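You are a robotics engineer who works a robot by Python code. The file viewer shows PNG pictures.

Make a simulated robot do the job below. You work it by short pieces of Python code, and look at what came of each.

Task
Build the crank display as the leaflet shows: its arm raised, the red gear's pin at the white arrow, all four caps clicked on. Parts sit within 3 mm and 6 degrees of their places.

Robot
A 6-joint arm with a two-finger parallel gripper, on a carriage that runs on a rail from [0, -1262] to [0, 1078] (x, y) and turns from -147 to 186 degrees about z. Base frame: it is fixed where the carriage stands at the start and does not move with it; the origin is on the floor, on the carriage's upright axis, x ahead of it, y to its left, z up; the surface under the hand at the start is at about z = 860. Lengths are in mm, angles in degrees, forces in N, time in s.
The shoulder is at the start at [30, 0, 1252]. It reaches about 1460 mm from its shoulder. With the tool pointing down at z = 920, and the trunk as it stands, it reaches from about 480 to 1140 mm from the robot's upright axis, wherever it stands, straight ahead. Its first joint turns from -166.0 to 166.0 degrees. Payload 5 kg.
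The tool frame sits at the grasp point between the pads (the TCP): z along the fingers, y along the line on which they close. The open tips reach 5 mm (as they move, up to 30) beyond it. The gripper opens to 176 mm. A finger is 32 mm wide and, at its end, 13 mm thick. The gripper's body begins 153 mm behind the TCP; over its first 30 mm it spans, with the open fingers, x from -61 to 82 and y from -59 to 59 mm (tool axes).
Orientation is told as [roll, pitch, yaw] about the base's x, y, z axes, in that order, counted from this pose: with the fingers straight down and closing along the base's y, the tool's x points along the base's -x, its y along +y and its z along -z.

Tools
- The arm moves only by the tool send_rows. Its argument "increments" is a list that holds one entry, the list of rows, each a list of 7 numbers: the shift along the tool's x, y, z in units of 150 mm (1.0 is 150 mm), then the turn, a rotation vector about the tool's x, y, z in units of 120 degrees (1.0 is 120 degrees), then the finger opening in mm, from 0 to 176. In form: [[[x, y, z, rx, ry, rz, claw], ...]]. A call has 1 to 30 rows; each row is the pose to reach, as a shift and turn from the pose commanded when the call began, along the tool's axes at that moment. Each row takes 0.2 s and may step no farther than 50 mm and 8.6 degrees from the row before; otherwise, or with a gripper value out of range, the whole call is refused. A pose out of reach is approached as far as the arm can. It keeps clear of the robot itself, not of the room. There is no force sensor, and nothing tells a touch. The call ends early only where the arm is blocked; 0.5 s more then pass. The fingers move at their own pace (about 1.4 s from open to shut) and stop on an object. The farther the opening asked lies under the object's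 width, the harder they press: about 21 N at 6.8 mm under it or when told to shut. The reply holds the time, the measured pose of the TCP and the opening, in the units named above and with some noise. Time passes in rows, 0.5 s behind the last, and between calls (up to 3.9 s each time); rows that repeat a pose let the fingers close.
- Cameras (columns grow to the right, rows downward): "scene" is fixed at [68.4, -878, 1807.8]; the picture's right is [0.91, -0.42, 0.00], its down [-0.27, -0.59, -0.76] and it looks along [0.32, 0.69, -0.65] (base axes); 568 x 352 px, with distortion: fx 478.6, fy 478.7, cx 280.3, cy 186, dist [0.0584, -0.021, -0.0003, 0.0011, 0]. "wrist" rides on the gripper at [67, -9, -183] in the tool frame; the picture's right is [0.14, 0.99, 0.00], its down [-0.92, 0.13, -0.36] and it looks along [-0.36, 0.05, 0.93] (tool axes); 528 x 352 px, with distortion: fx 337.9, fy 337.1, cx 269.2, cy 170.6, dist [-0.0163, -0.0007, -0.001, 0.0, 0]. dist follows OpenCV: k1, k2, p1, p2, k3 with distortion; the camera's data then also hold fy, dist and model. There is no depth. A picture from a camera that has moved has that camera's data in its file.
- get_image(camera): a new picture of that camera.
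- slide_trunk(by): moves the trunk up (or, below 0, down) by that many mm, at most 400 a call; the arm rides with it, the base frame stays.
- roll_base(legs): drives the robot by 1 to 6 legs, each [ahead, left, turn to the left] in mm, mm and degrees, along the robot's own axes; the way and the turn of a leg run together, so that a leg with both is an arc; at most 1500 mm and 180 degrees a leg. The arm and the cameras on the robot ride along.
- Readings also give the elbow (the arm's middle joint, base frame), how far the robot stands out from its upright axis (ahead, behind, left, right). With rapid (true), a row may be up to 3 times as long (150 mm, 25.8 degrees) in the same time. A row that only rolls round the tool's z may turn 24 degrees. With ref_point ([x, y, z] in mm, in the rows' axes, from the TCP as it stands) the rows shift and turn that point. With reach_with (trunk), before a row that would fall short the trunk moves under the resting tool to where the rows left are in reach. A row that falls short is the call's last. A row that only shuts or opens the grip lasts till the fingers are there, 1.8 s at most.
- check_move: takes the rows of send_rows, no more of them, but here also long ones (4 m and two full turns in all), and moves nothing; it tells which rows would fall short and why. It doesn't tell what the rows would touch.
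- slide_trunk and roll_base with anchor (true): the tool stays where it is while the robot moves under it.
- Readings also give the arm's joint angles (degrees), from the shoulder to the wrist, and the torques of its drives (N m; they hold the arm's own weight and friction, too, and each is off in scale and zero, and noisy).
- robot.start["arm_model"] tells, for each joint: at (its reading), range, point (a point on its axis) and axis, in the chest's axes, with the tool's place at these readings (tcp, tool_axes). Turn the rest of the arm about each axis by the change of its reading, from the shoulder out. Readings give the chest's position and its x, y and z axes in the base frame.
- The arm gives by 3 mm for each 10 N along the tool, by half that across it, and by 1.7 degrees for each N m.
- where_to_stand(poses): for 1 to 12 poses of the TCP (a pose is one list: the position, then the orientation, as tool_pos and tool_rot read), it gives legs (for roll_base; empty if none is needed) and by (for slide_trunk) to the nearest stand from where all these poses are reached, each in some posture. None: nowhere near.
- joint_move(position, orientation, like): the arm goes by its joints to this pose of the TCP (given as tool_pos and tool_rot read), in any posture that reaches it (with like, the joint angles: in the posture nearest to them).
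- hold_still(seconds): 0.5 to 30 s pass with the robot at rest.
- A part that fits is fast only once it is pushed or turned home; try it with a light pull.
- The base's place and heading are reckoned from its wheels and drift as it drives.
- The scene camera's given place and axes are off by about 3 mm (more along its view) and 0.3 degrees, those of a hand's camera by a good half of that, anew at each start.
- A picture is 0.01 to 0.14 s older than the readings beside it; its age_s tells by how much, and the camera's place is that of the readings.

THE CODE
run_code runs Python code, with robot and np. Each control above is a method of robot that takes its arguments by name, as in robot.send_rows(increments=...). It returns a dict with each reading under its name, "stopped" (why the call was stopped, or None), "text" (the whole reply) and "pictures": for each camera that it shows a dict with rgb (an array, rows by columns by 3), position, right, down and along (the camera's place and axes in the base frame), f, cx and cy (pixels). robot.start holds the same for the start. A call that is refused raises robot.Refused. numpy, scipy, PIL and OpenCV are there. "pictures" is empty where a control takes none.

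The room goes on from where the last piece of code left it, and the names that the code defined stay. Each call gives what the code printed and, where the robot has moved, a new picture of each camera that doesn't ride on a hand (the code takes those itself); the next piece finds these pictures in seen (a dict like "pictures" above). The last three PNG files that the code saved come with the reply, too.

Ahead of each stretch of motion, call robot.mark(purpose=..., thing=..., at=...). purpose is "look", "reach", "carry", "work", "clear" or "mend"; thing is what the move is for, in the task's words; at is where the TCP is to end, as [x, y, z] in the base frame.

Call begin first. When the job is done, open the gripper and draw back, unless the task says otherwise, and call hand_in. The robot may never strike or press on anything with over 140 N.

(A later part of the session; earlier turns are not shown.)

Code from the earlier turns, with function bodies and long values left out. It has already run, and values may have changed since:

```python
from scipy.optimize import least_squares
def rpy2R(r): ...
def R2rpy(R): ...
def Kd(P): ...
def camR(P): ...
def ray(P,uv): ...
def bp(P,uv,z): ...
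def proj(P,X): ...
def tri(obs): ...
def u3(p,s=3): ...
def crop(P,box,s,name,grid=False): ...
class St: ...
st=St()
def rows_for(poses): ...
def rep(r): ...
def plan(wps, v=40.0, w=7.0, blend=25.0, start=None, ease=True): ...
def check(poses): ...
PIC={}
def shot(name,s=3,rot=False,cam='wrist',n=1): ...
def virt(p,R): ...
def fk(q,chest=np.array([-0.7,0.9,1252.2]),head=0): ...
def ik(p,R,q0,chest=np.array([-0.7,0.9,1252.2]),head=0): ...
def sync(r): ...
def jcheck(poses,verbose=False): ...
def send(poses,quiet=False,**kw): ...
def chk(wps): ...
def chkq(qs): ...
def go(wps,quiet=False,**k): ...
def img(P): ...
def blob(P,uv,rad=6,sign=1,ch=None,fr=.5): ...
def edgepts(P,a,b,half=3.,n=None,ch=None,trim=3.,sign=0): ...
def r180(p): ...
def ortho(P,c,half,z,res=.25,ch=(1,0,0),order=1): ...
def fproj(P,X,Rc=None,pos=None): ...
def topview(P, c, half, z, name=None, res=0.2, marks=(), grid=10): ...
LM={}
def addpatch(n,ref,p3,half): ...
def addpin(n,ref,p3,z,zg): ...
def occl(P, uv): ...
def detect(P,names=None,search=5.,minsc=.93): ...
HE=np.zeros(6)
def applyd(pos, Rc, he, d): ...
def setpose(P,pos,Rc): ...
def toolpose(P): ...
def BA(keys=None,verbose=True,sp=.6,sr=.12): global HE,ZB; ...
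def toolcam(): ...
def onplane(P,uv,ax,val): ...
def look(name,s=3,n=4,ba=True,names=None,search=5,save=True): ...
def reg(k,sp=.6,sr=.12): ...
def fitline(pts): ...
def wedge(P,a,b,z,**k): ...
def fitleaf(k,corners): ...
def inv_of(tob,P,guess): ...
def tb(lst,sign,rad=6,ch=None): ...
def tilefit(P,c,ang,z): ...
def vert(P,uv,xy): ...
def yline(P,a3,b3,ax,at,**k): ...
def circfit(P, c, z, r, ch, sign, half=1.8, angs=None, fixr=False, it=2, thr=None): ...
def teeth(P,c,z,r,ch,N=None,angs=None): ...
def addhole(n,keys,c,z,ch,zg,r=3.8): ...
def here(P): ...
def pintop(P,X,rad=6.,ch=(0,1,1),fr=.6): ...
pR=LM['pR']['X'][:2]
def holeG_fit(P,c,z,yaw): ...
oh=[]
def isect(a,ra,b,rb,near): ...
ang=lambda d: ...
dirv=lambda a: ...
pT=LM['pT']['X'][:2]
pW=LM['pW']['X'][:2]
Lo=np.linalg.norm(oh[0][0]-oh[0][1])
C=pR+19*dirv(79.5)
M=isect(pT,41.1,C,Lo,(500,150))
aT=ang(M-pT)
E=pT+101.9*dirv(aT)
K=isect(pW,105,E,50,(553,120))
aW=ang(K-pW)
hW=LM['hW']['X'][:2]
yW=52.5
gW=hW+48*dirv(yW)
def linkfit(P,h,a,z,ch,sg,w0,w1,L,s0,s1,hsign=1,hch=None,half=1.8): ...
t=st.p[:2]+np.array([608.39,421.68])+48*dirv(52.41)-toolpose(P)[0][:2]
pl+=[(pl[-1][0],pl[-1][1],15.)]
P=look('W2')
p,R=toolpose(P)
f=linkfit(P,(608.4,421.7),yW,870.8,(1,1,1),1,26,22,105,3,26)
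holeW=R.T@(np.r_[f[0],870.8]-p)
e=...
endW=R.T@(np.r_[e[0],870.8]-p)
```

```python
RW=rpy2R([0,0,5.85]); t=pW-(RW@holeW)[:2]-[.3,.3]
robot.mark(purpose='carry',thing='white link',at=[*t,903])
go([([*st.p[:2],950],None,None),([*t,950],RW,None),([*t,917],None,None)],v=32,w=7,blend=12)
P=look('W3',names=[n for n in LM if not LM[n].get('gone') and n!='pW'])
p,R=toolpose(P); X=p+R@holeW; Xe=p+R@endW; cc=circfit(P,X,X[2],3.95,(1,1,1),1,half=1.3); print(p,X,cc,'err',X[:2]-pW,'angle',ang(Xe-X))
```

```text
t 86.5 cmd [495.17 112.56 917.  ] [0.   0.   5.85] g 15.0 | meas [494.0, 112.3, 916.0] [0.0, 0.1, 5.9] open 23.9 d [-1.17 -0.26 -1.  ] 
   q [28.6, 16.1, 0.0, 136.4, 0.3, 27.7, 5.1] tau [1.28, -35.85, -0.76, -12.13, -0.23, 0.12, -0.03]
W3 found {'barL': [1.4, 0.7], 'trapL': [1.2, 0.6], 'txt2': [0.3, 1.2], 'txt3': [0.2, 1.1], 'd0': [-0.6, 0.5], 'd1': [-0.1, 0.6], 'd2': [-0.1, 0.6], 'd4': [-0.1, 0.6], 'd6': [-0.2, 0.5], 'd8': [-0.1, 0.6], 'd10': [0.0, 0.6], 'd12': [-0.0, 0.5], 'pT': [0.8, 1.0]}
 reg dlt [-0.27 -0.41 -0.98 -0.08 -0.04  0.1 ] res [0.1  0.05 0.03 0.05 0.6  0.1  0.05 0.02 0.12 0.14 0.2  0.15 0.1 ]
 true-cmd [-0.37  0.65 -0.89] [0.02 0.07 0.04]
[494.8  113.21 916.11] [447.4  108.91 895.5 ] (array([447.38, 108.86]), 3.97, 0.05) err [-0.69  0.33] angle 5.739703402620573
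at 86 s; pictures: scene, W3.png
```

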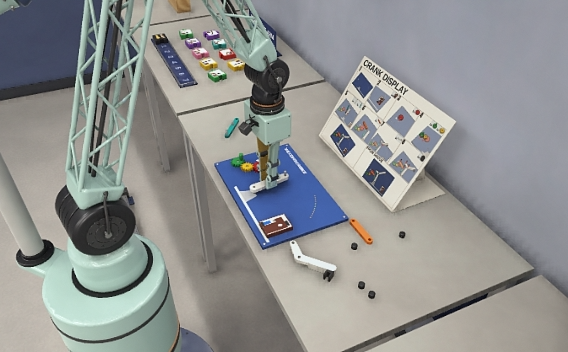

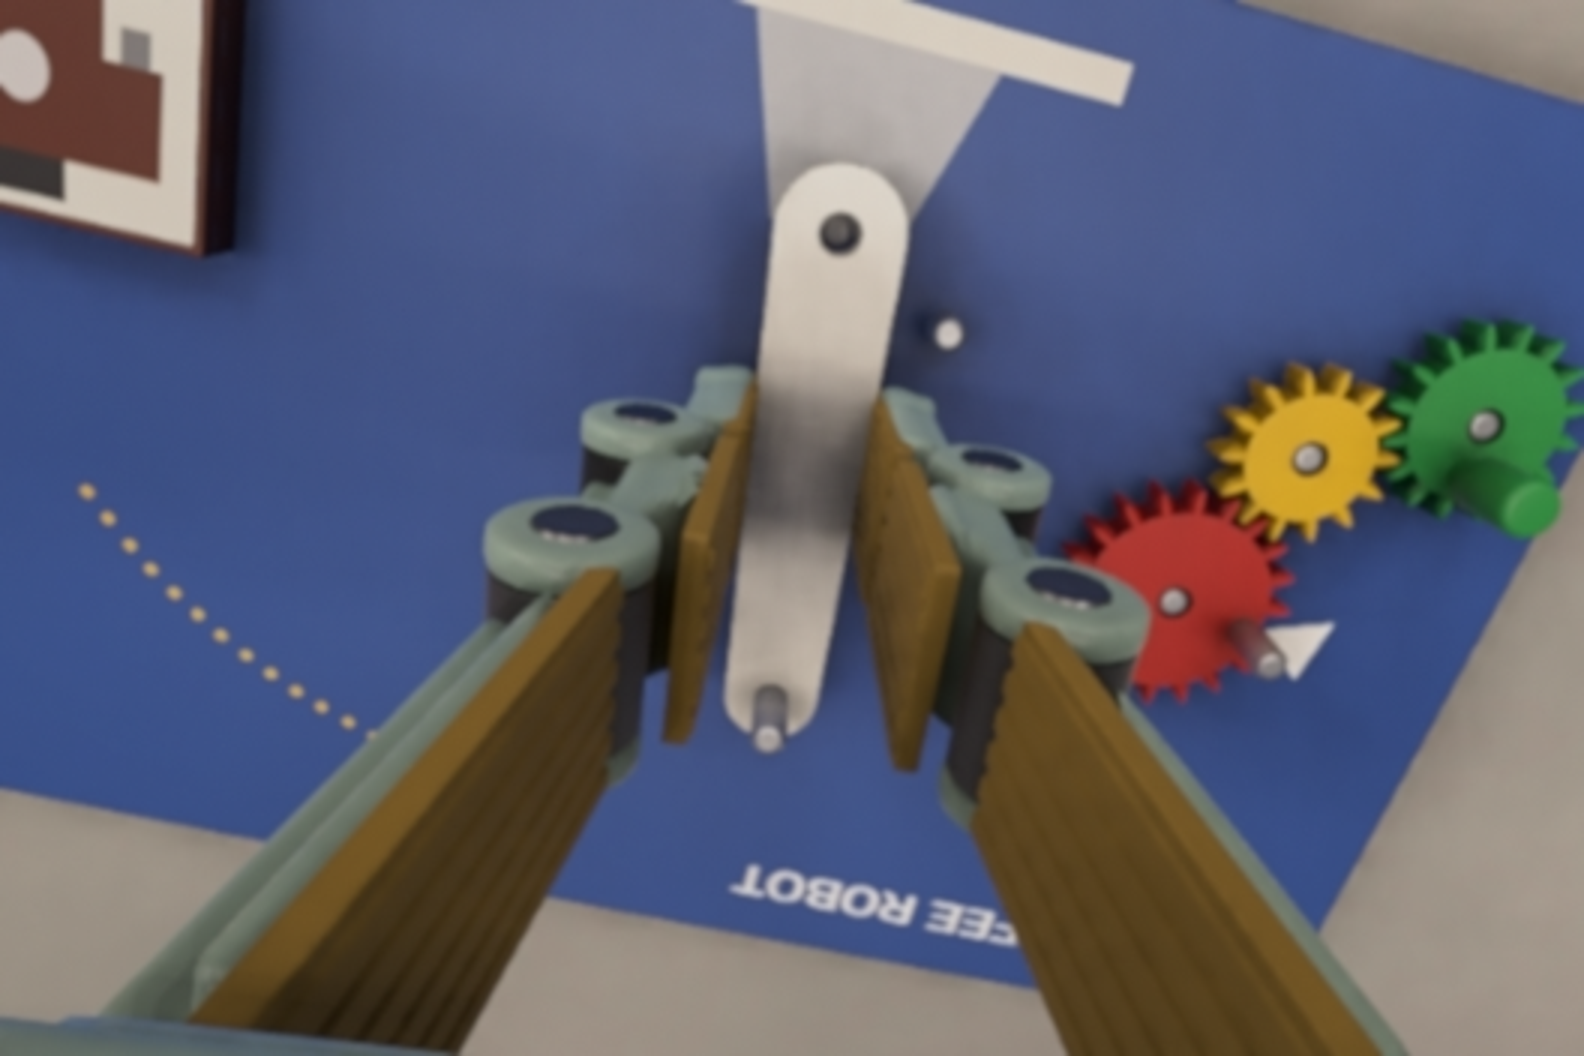

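```python
t=st.p[:2]-(X[:2]-pW)
go([([*t,914.5],None,None),([*t,903.3],None,None)],v=4,blend=1)
P=look('W4',names=['barL','trapL','txt2','txt3','d2','d4','d6','d8','d10','d12','pT'])
p,R=toolpose(P); X=p+R@holeW; Xe=p+R@endW; print(p,X,Xe,'err',X[:2]-pW,'angle',ang(Xe-X))
```

```text
t 87.8 cmd [495.86 112.24 903.3 ] [0.   0.   5.85] g 15.0 | meas [494.5, 112.4, 903.9] [0.0, 0.1, 5.9] open 23.9 d [-1.36  0.16  0.6 ] 
   q [28.7, 17.4, 0.0, 136.9, 0.3, 25.8, 5.0] tau [1.28, -35.69, -2.03, -11.3, -0.24, -0.04, -0.07]
W4 found {'barL': [1.7, -0.7], 'trapL': [1.6, -0.7], 'txt2': [1.2, -0.0], 'txt3': [1.2, 0.0], 'd2': [0.9, -0.2], 'd4': [1.1, -0.3], 'd6': [1.0, -0.1], 'd8': [1.1, -0.2], 'd10': [1.2, -0.2], 'd12': [1.1, -0.3], 'pT': [1.3, -0.5]}
 reg dlt [ 0.51 -0.72 -0.3  -0.07 -0.01 -0.03] res [0.06 0.03 0.04 0.04 0.16 0.12 0.11 0.04 0.11 0.05 0.15]
 true-cmd [ 0.3   0.88 -0.22] [0.06 0.04 0.02]
[496.16 113.12 903.08] [448.77 108.84 882.44] [553.78 119.36 882.57] err [0.68 0.26] angle 5.718810508770759
at 88 s; pictures: scene, W4.png
```

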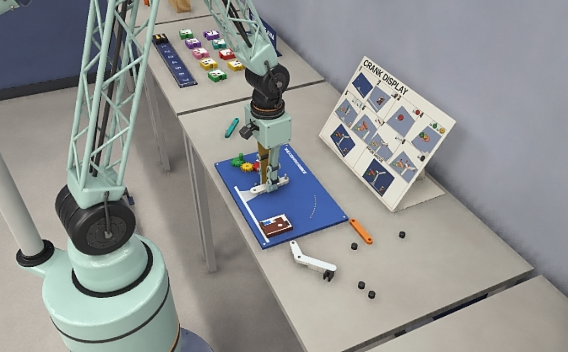

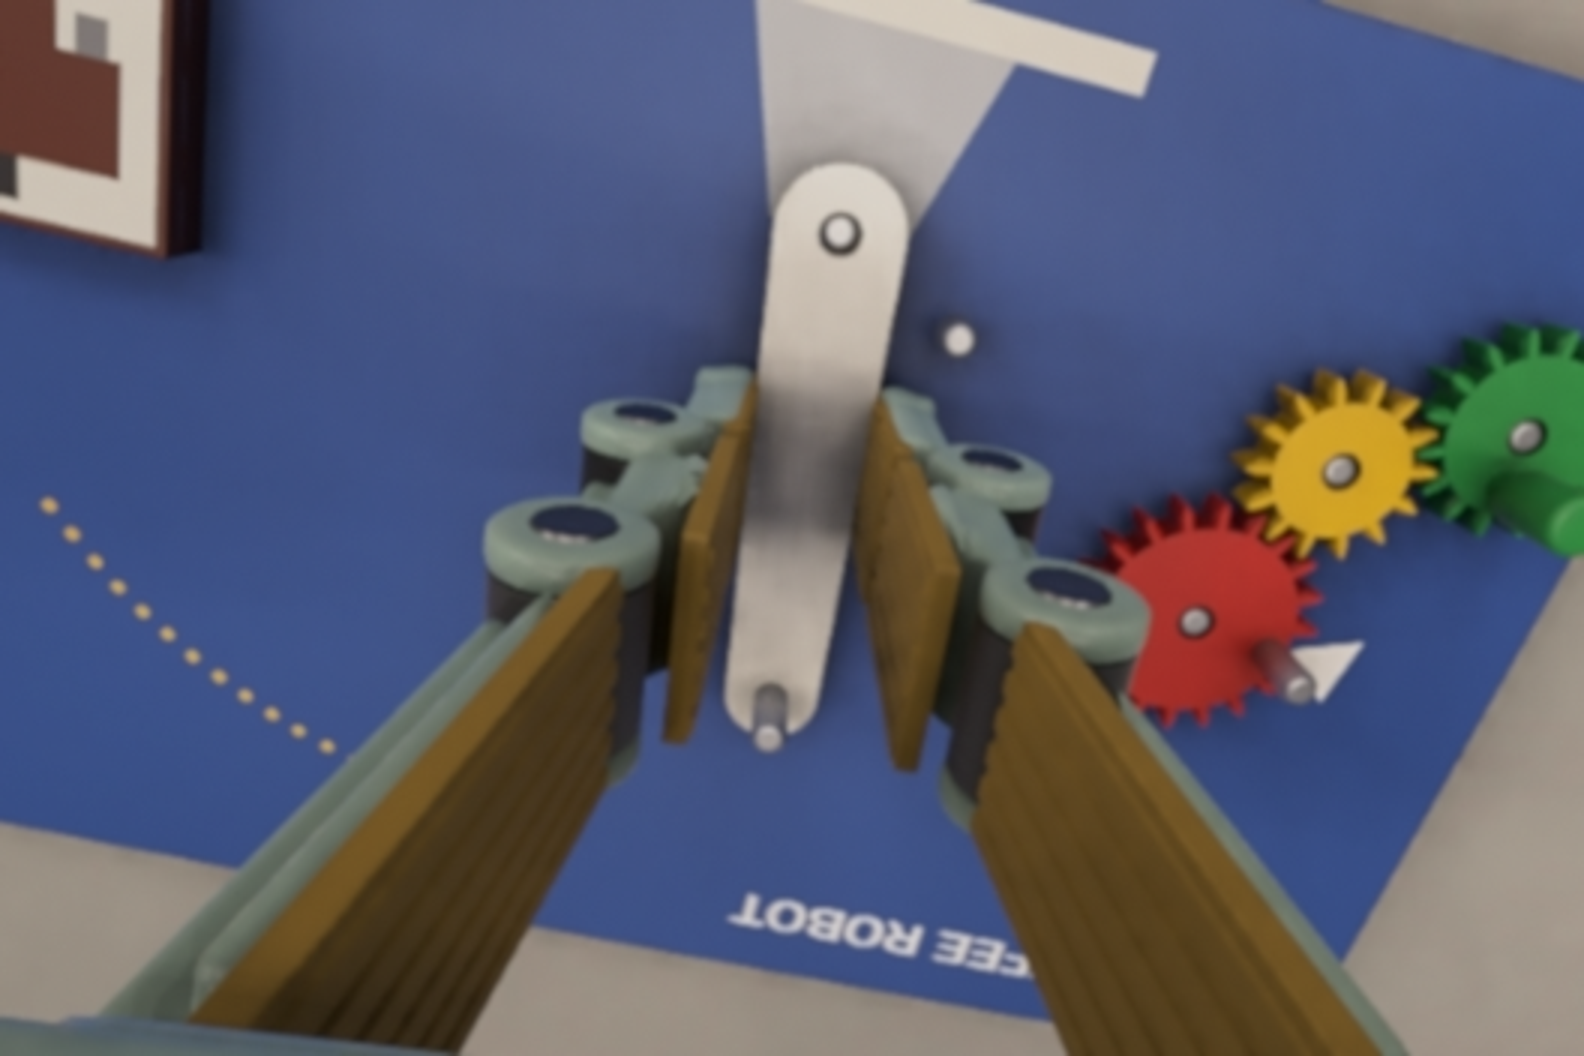

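```python
LM['pW']['gone']=True
robot.mark(purpose='clear',thing='white link',at=[*st.p[:2],950])
send([(st.p,st.R,36.)],quiet=True)
hT=np.array([542.87,506.37]); mT=np.array([516.3,475.0]); yT=-112.
robot.mark(purpose='reach',thing='teal link',at=[*mT,903])
go([([*st.p[:2],950],None,None),([*mT,950],rpy2R([0,0,yT]),26),([*mT,928],None,None)],v=32,w=8,blend=12)
P=look('E1')
p,R=toolpose(P); cc=circfit(P,hT,870.8,3.95,(0,1,1),1,half=1.5,it=3); print(cc,p)
q=pintop(P,[*(mT+cc[0]-hT),887],ch=(1,0,0),fr=.7); m1=bp(P,q,887); print(m1,np.linalg.norm(m1[:2]-cc[0]),ang(m1[:2]-cc[0]))
```

```text
t 93.3 cmd [516.3 475.  928. ] [   0.    0. -112.] g 26 | meas [515.2, 475.4, 927.8] [0.2, -0.3, -112.1] open 25.8 d [-1.1  0.4 -0.2] 
   q [-3.2, 27.0, 0.0, 113.0, -0.4, 40.2, 155.3] tau [1.06, -50.24, -1.47, -15.8, -0.29, -0.02, -0.11]
E1 found {}
 true-cmd [-0.94 -0.15  0.52] [-0.36  0.01 -0.04]
(array([543.61, 504.96]), 4.09, 0.03) [515.36 474.85 928.52]
[517.37 474.21 887.  ] 40.42070586414088 -130.4687973795113
at 93 s; pictures: scene, E1.png
```

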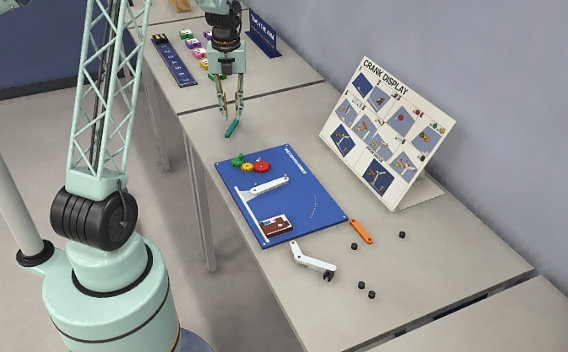

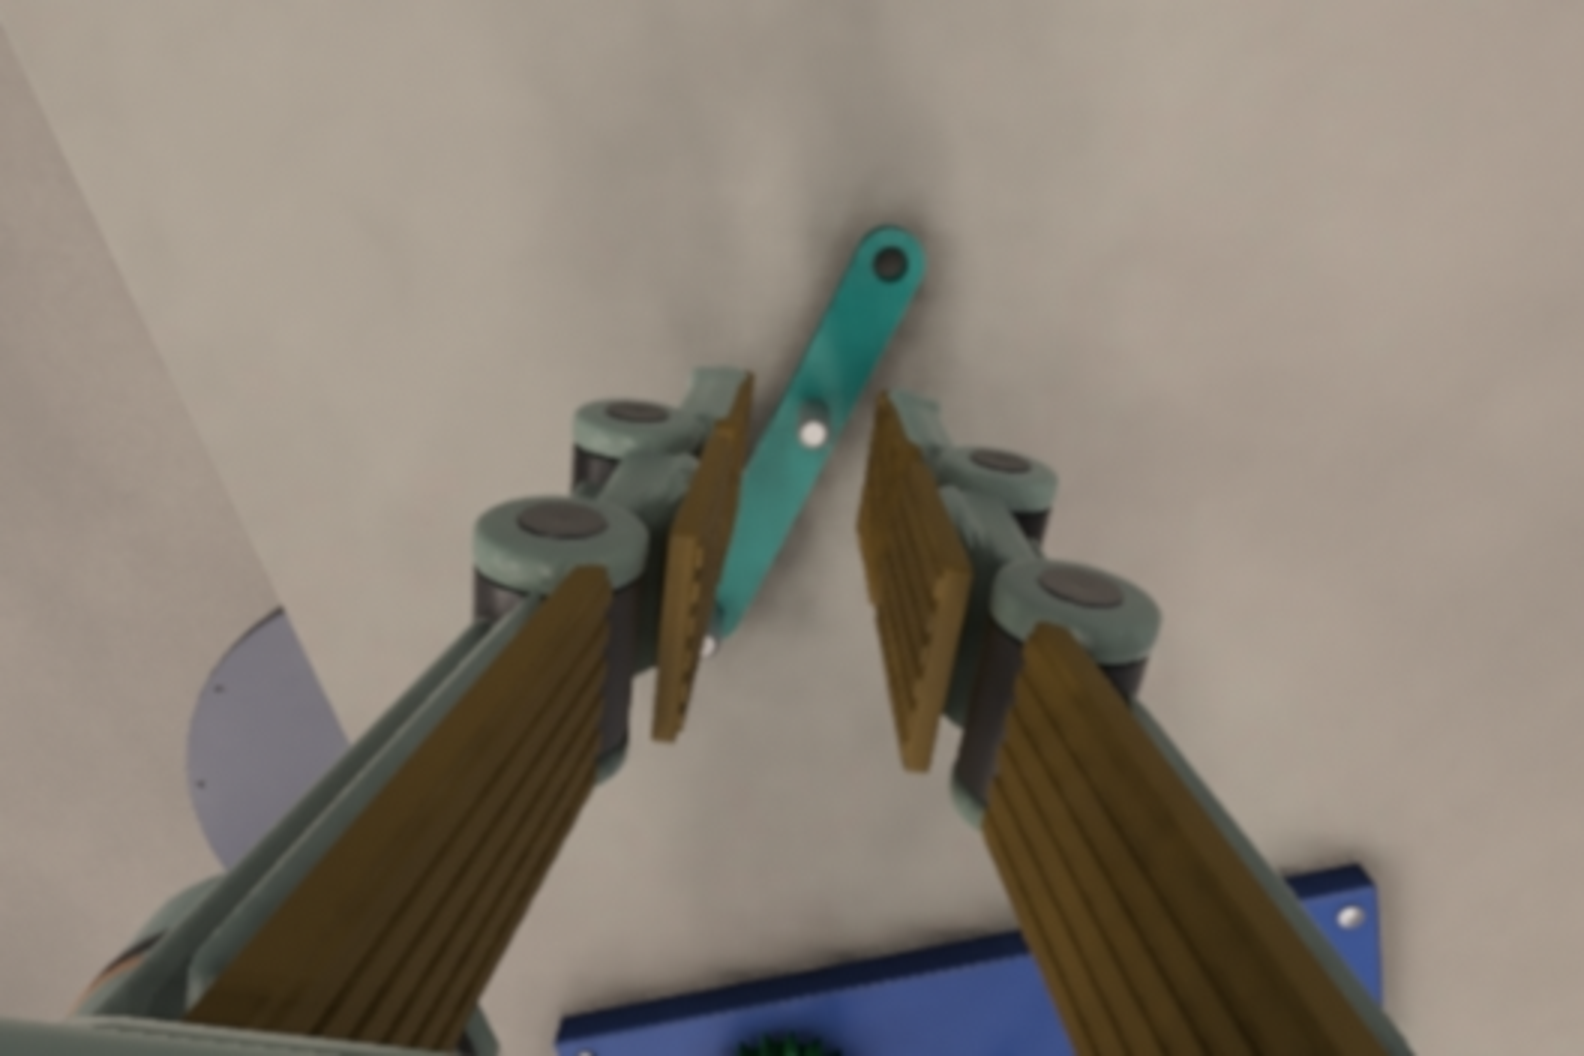

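```python
t=st.p[:2]+m1[:2]-p[:2]-.35*dirv(yT+90)
pl=plan([([*t,902.8],None,18)],v=12); pl+=[(pl[-1][0],st.R,0.)]
send(pl)
P=look('E2')
p,R=toolpose(P); cc=circfit(P,cc[0],870.8,4,(0,1,1),1,half=1.5,it=3); print(cc,p,R2rpy(R))
holeT=R.T@(np.r_[cc[0],870.8]-p); print(holeT)
print(linkfit(P,cc[0],-130.3,870.8,(1,0,0),1,16,16,100,2,22,hch=(0,1,1)))
print('E1',linkfit(PIC['E1'],(543.6,505),-130.3,870.8,(1,0,0),1,16,16,100,2,22,hch=(0,1,1)),linkfit(PIC['E1'],(543.6,505),-130.3,870.8,(1,0,0),1,16,16,100,2,55,hch=(0,1,1)))
```

```text
t 95.3 cmd [517.98 474.49 902.8 ] [   0.    0. -112.] g 0.0 | meas [517.5, 475.4, 902.3] [0.1, -0.3, -112.1] open 7.9 d [-0.48  0.91 -0.5 ] 
   q [-3.0, 28.8, 0.0, 113.8, -0.4, 37.6, 155.1] tau [1.8, -52.63, -1.37, -15.26, -0.09, -0.04, -0.05]
E2 found {}
 true-cmd [ 0.01  0.04 -0.64] [-0.41 -0.04 -0.06]
(array([544.73, 504.46]), 4.11, 0.04) [518.   474.53 902.16] [   0.19   -0.36 -112.06]
[37.98 13.43 31.16]
(array([544.73, 504.46]), (4.11, 0.04), 'edge angle', -131.13, 'via mid', -132.87, 'edges', [-131.31, -130.94], 'width', np.float64(16.54))
E1 (array([543.61, 504.96]), (4.09, 0.03), 'edge angle', -130.39, 'via mid', -132.76, 'edges', [-130.25, -130.54], 'width', np.float64(16.49)) (array([543.61, 504.96]), (4.09, 0.03), 'edge angle', -128.51, 'via mid', -130.4, 'edges', [-129.12, -127.9], 'width', np.float64(16.14))
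at 95 s; pictures: scene, E2.png
```

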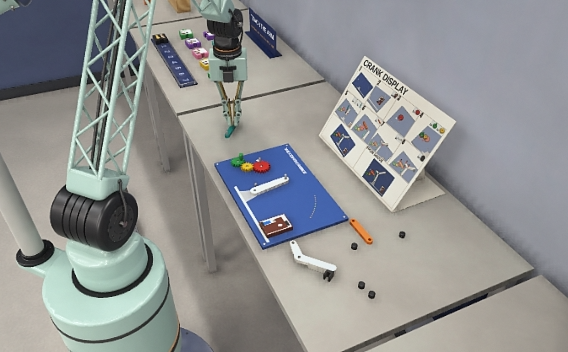

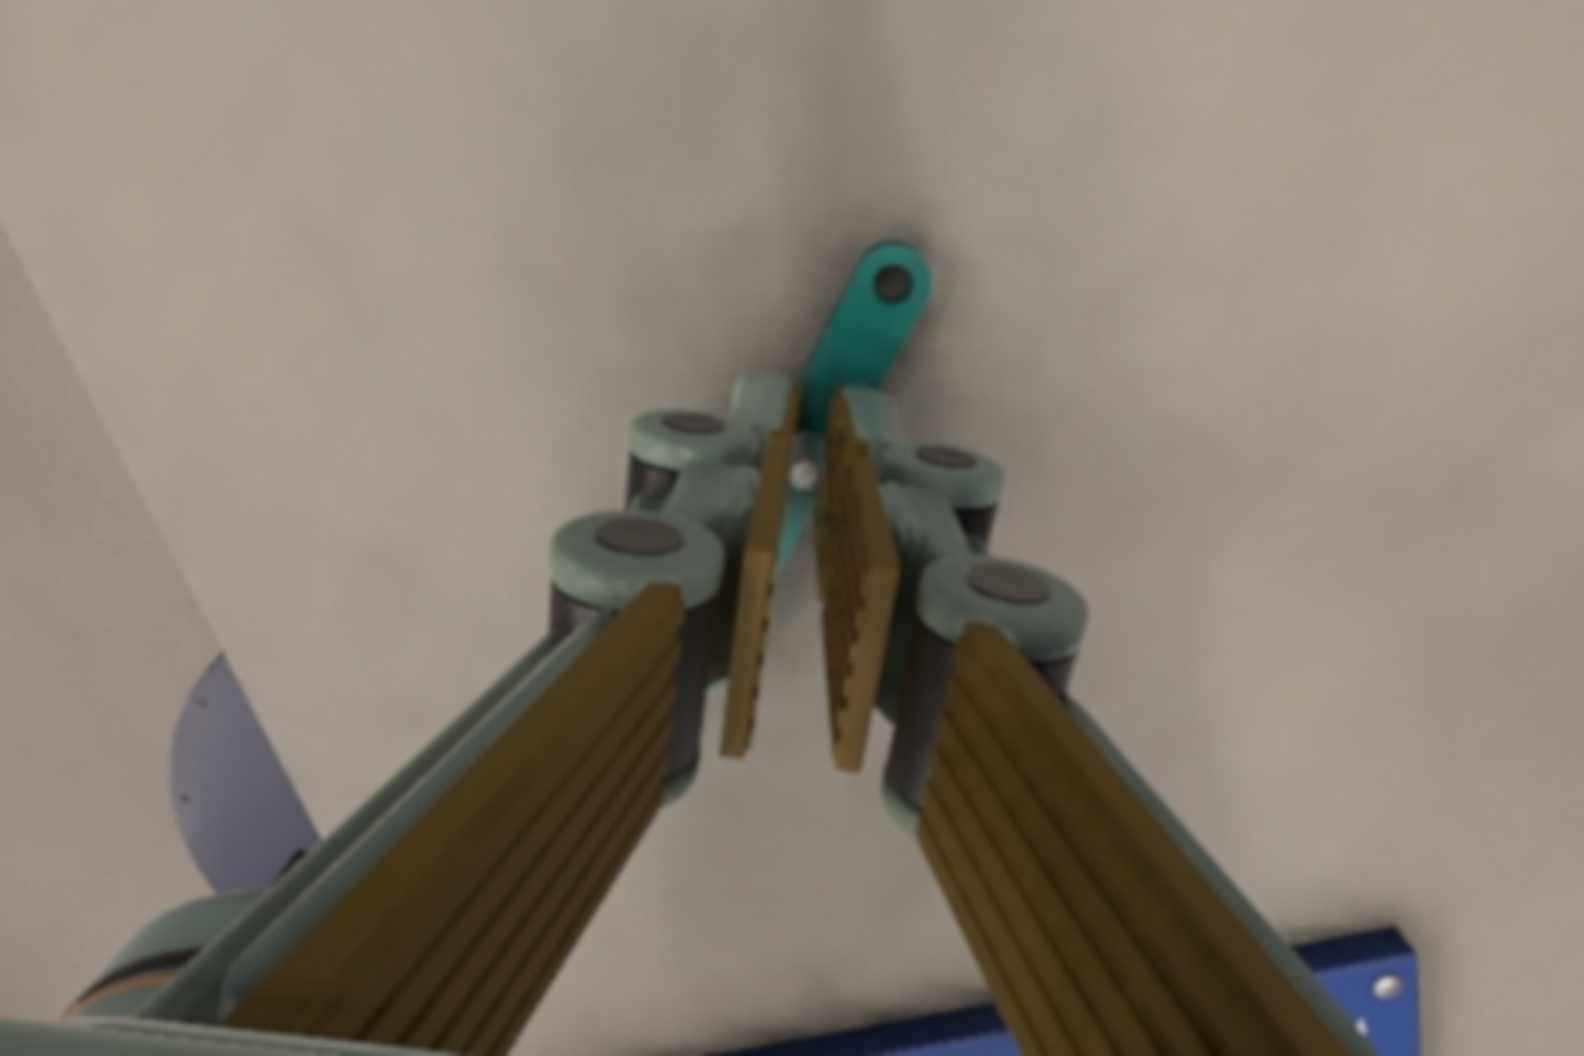

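```python
q=blob(P,u3((803,474)),6,1,(0,0,1),.6)[0]; m2=bp(P,q,887); print(m2,ang(m2[:2]-cc[0]),np.linalg.norm(m2[:2]-cc[0]))
relT=(ang(m2[:2]-cc[0])*.5+(-131.05)*.5)-R2rpy(R)[2]; print(relT)
RE=rpy2R([0,0,17.6-relT]); t=pT-(RE@holeT)[:2]-[.1,.7]
robot.mark(purpose='carry',thing='teal link',at=[*t,914])
go([([*st.p[:2],960],None,None),([*t,960],RE,None),([*t,928],None,None)],v=30,w=7.5,blend=12)
P=look('E3',names=[n for n in LM if not LM[n].get('gone') and n!='pT'])
p,R=toolpose(P); X=p+R@holeT; c3=circfit(P,X,X[2],4.1,(0,1,1),1,half=1.3); print(p,X,c3,'err',X[:2]-pT,'angle',R2rpy(R)[2]+relT)
```

```text
[517.06 473.54 887.  ] -131.8202151460091 41.49259208235575
-19.37584191112994
t 100.8 cmd [501.58 149.02 928.  ] [ 0.    0.   36.98] g 0.0 | meas [501.0, 149.0, 927.8] [0.0, 0.2, 36.9] open 7.9 d [-0.58 -0.02 -0.2 ] 
   q [24.6, 16.1, 0.0, 134.1, -0.1, 30.0, -21.6] tau [1.02, -36.32, -1.37, -12.41, -0.2, -0.07, 0.01]
E3 found {'barL': [0.6, -0.3], 'trapL': [0.6, -0.4], 'txt0': [-0.2, 0.2], 'txt1': [-0.2, 0.2], 'd0': [-0.7, -0.4], 'd1': [-0.8, -0.5], 'd2': [-0.8, -0.6], 'd4': [-0.8, -0.5], 'd6': [-0.8, -0.6]}
 reg dlt [ 0.24  0.1  -0.67  0.04  0.    0.07] res [0.04 0.06 0.07 0.07 0.03 0.1  0.06 0.08 0.08]
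 true-cmd [ 0.36  0.39 -1.53] [-0.1   0.16 -0.05]
[501.94 149.41 926.47] [463.42 137.28 895.44] (array([463.34, 137.05]), 4.24, 0.12) err [ 0.16 -0.33] angle 17.545823739171688
at 101 s; pictures: scene, E3.png
```

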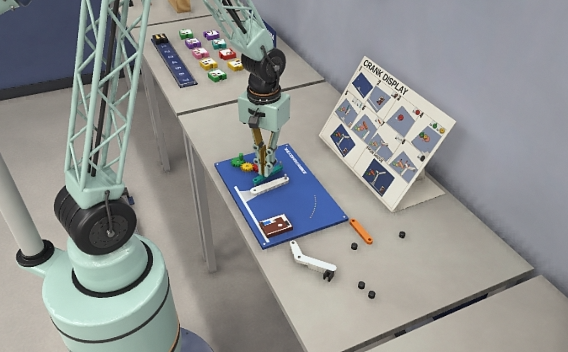

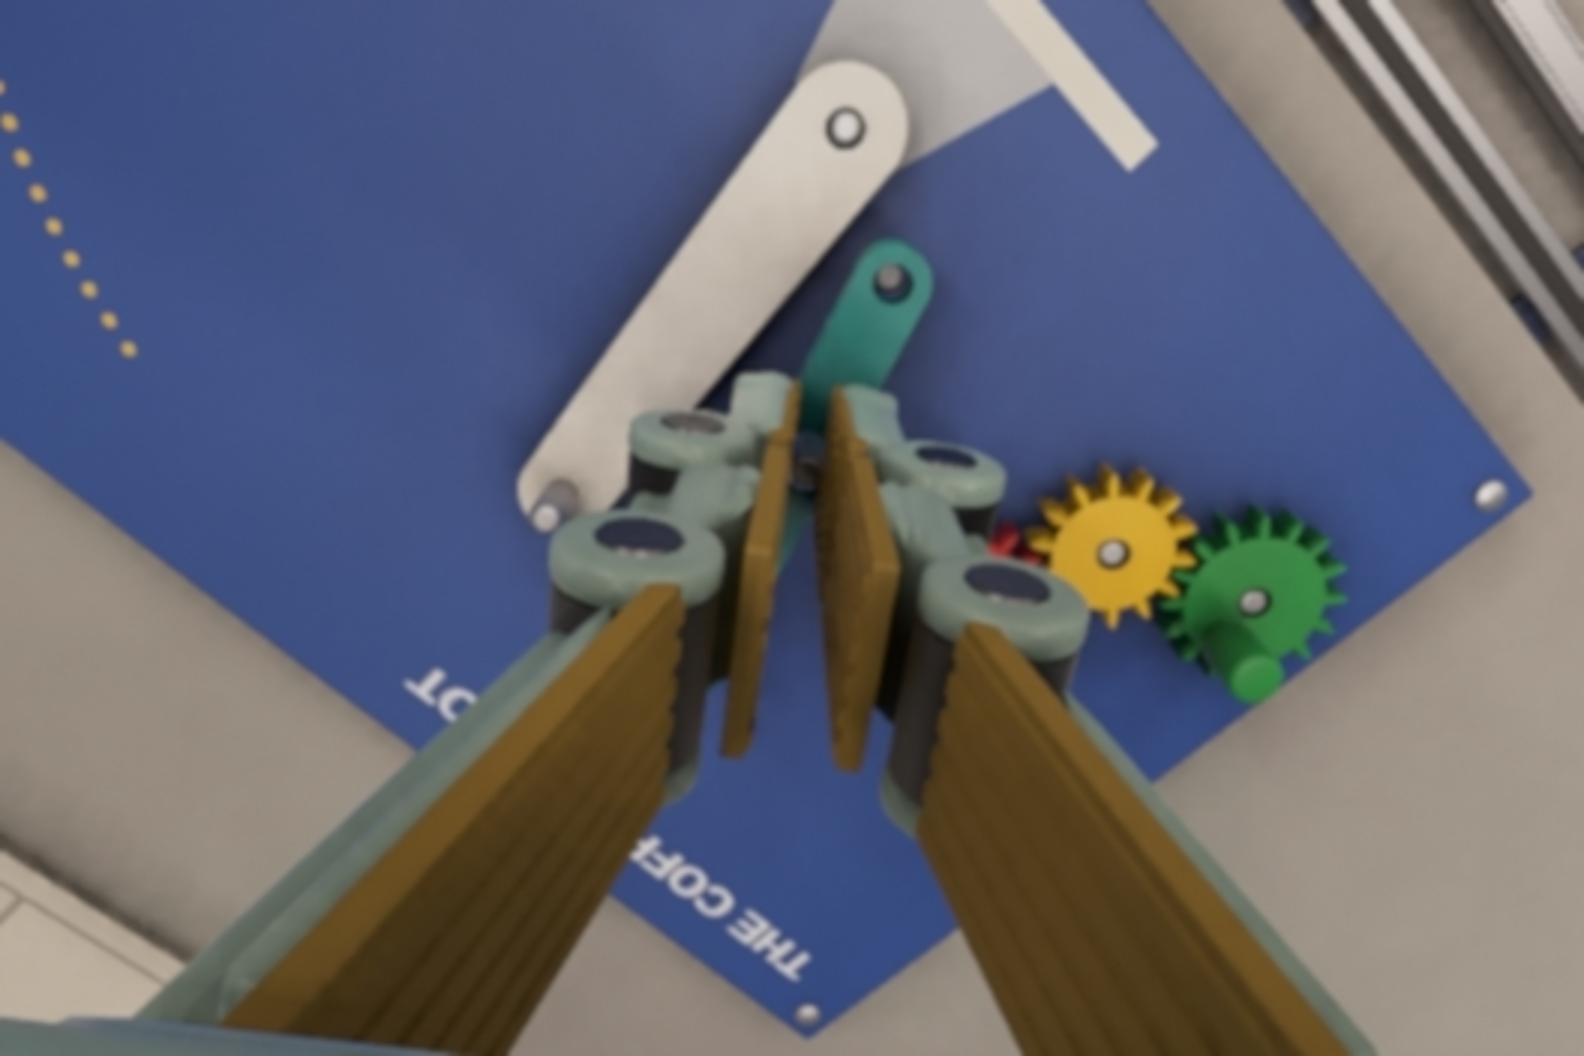

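```python
t=st.p[:2]+[-.3,.45]
go([([*t,925.5],None,None),([*t,914],None,None)],v=4,blend=1)
P=look('E4',names=['barL','trapL','txt0','txt1','d0','d1','d2','d4'])
p,R=toolpose(P); X=p+R@holeT; c3=circfit(P,X,X[2],4.1,(-1,1,0),1,half=1.3); print(p,X,c3,'err',X[:2]-pT,'angle',R2rpy(R)[2]+relT)
for k in ('B6',): print([circfit(PIC[k],h,870.8,3.8,(1,0,0),1) for h in oh[0]])
```

```text
t 102.2 cmd [501.28 149.47 914.  ] [ 0.    0.   36.98] g 0.0 | meas [501.7, 151.0, 913.3] [0.0, 0.1, 36.9] open 7.9 d [ 0.42  1.53 -0.7 ] 
   q [24.5, 17.3, 0.0, 134.7, 0.0, 28.2, -21.6] tau [1.64, -37.02, -1.55, -12.39, -0.12, -0.07, -0.19]
E4 found {'barL': [0.8, -1.6], 'trapL': [0.7, -1.9], 'txt0': [-0.7, -0.1], 'txt1': [-0.7, -0.2], 'd0': [-1.8, -1.9], 'd1': [-1.7, -1.9], 'd2': [-1.8, -1.9]}
 reg dlt [ 0.73  0.87 -1.05  0.02  0.01  0.13] res [0.03 0.03 0.04 0.03 0.07 0.06 0.08]
 true-cmd [ 1.    0.67 -0.57] [-0.05  0.09 -0.1 ]
[502.27 150.15 913.43] [463.78 138.07 882.34] (array([463.82, 137.81]), 3.8, 0.06) err [0.53 0.46] angle 17.501036919949193
[(array([ 652.22, -109.58]), 3.68, 0.07), (array([ 654.12, -187.56]), 3.56, 0.08)]
at 102 s; pictures: scene, E4.png
```

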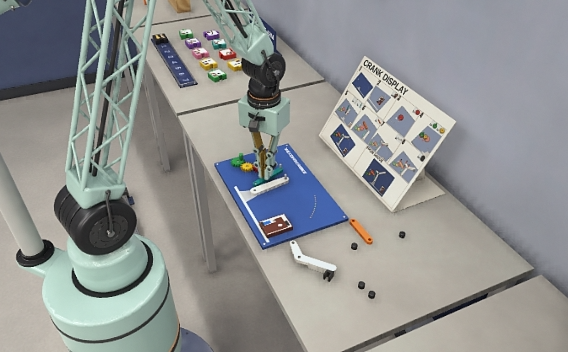

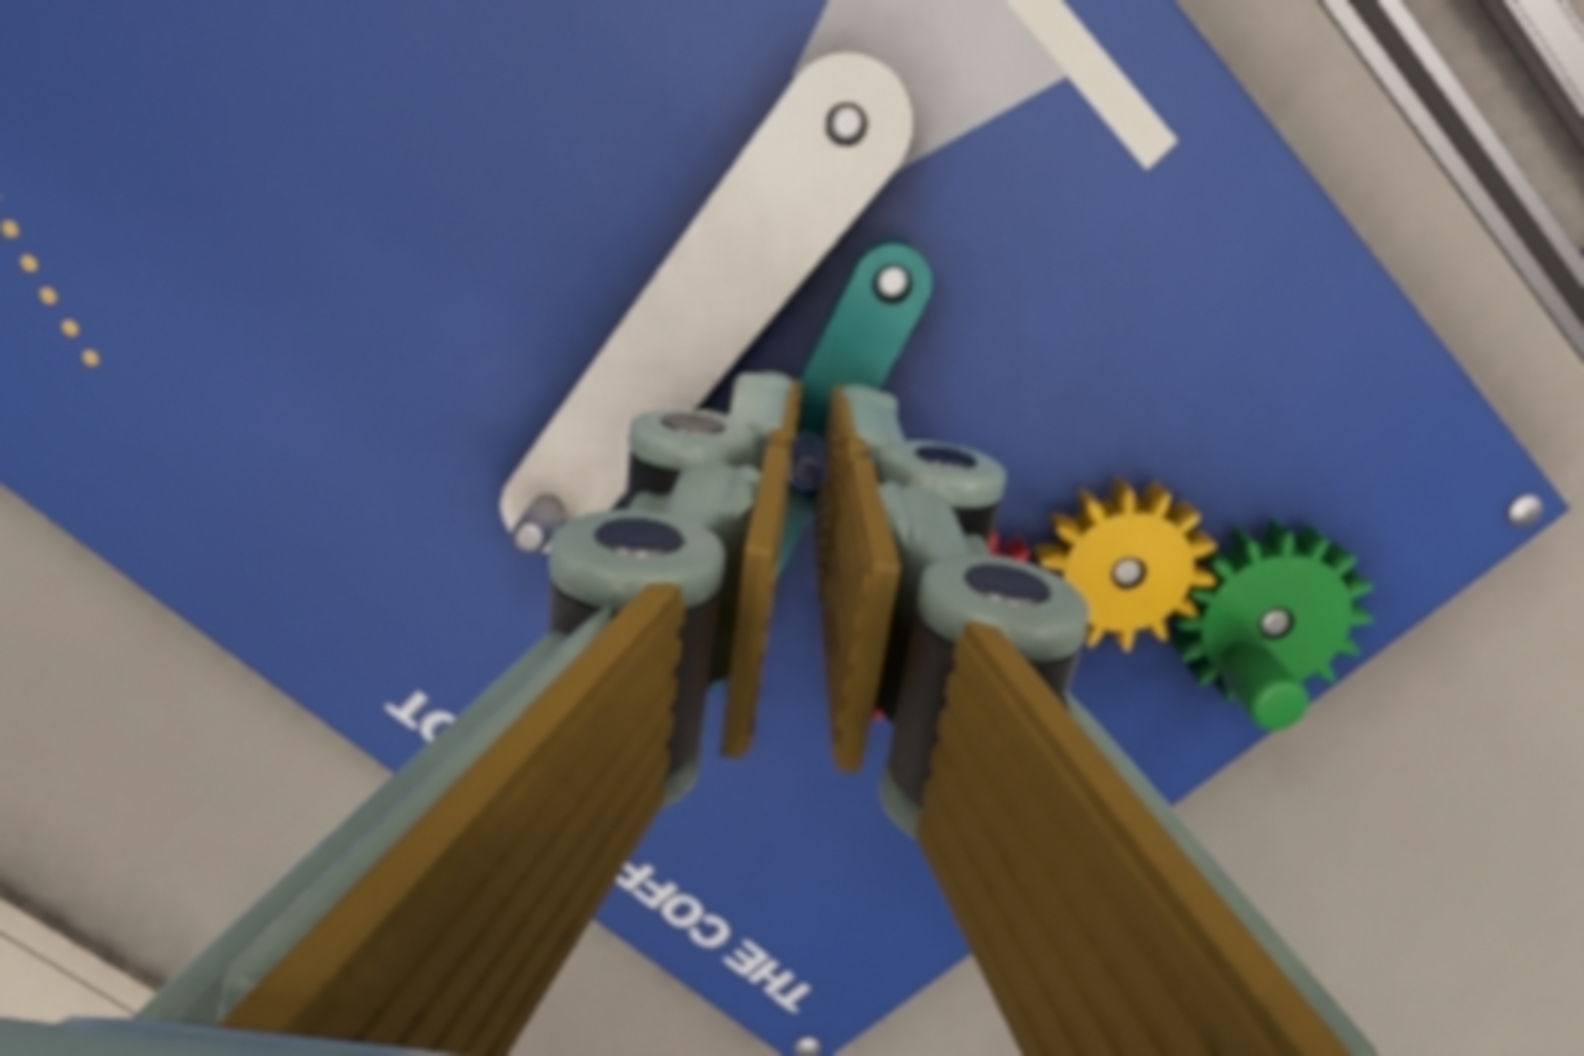

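```python
LM['pT']['gone']=True
robot.mark(purpose='clear',thing='teal link',at=[*st.p[:2],955])
send([(st.p,st.R,20.)],quiet=True)
go([([*st.p[:2],935],None,30),([st.p[0]+12,st.p[1]-12,960],rpy2R([0,0,20]),34)],v=20,w=7,blend=8)
P=look('P1',names=[n for n in LM if not LM[n].get('gone')])
gO=(oh[0][0]+oh[0][1])/2; yO=ang(oh[0][1]-oh[0][0])
robot.mark(purpose='reach',thing='orange rod',at=[*gO,891])
go([([*gO,945],rpy2R([0,0,yO]),32),([*gO,918],None,None)],v=32,w=7.8,blend=14)
P=look('O1')
h=[circfit(P,x,870.8,4,(1,0,0),1,it=3) for x in oh[0]]; print(h,np.linalg.norm(h[0][0]-h[1][0]),toolpose(P)[0])
```

```text
t 104.5 cmd [513.28 137.47 960.  ] [ 0.  0. 20.] g 34 | meas [513.4, 137.8, 959.2] [0.0, 0.1, 19.9] open 33.0 d [ 0.12  0.33 -0.8 ] 
   q [26.2, 14.0, 0.0, 131.3, -0.1, 34.9, -6.2] tau [0.67, -35.65, -0.82, -13.82, -0.32, -0.11, -0.09]
P1 found {'barL': [1.6, -0.6], 'txt0': [1.1, -0.4], 'txt1': [1.2, -0.4], 'txt2': [1.1, -0.4], 'd0': [0.7, -0.4], 'd1': [0.7, -0.2], 'd2': [0.8, -0.2], 'd4': [0.8, -0.2], 'd6': [0.7, -0.2], 'd8': [0.7, -0.3], 'd10': [0.8, -0.3], 'd12': [0.8, -0.3]}
 reg dlt [ 0.68 -0.79 -0.27  0.08 -0.07 -0.03] res [0.16 0.09 0.11 0.07 0.22 0.13 0.08 0.03 0.09 0.05 0.13 0.15]
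 true-cmd [ 1.    0.22 -0.81] [-0.05  0.   -0.1 ]
t 108.4 cmd [ 653.17 -148.57  918.  ] [  0.    0.  -88.6] g 32 | meas [652.2, -147.1, 919.4] [-0.1, -0.2, -88.5] open 33.0 d [-0.97  1.47  1.4 ] 
   q [54.6, 26.4, 0.0, 115.9, -0.2, 37.9, 73.9] tau [1.94, -48.63, -1.13, -14.78, -0.24, 0.08, -0.15]
O1 found {}
 true-cmd [-0.46  2.16 -0.15] [-0.08  0.27  0.12]
[(array([ 652.17, -108.36]), 3.92, 0.04), (array([ 654.17, -186.3 ]), 3.91, 0.04)] 77.96514300567381 [ 652.71 -146.4   917.85]
at 108 s; pictures: scene, P1.png, O1.png
```

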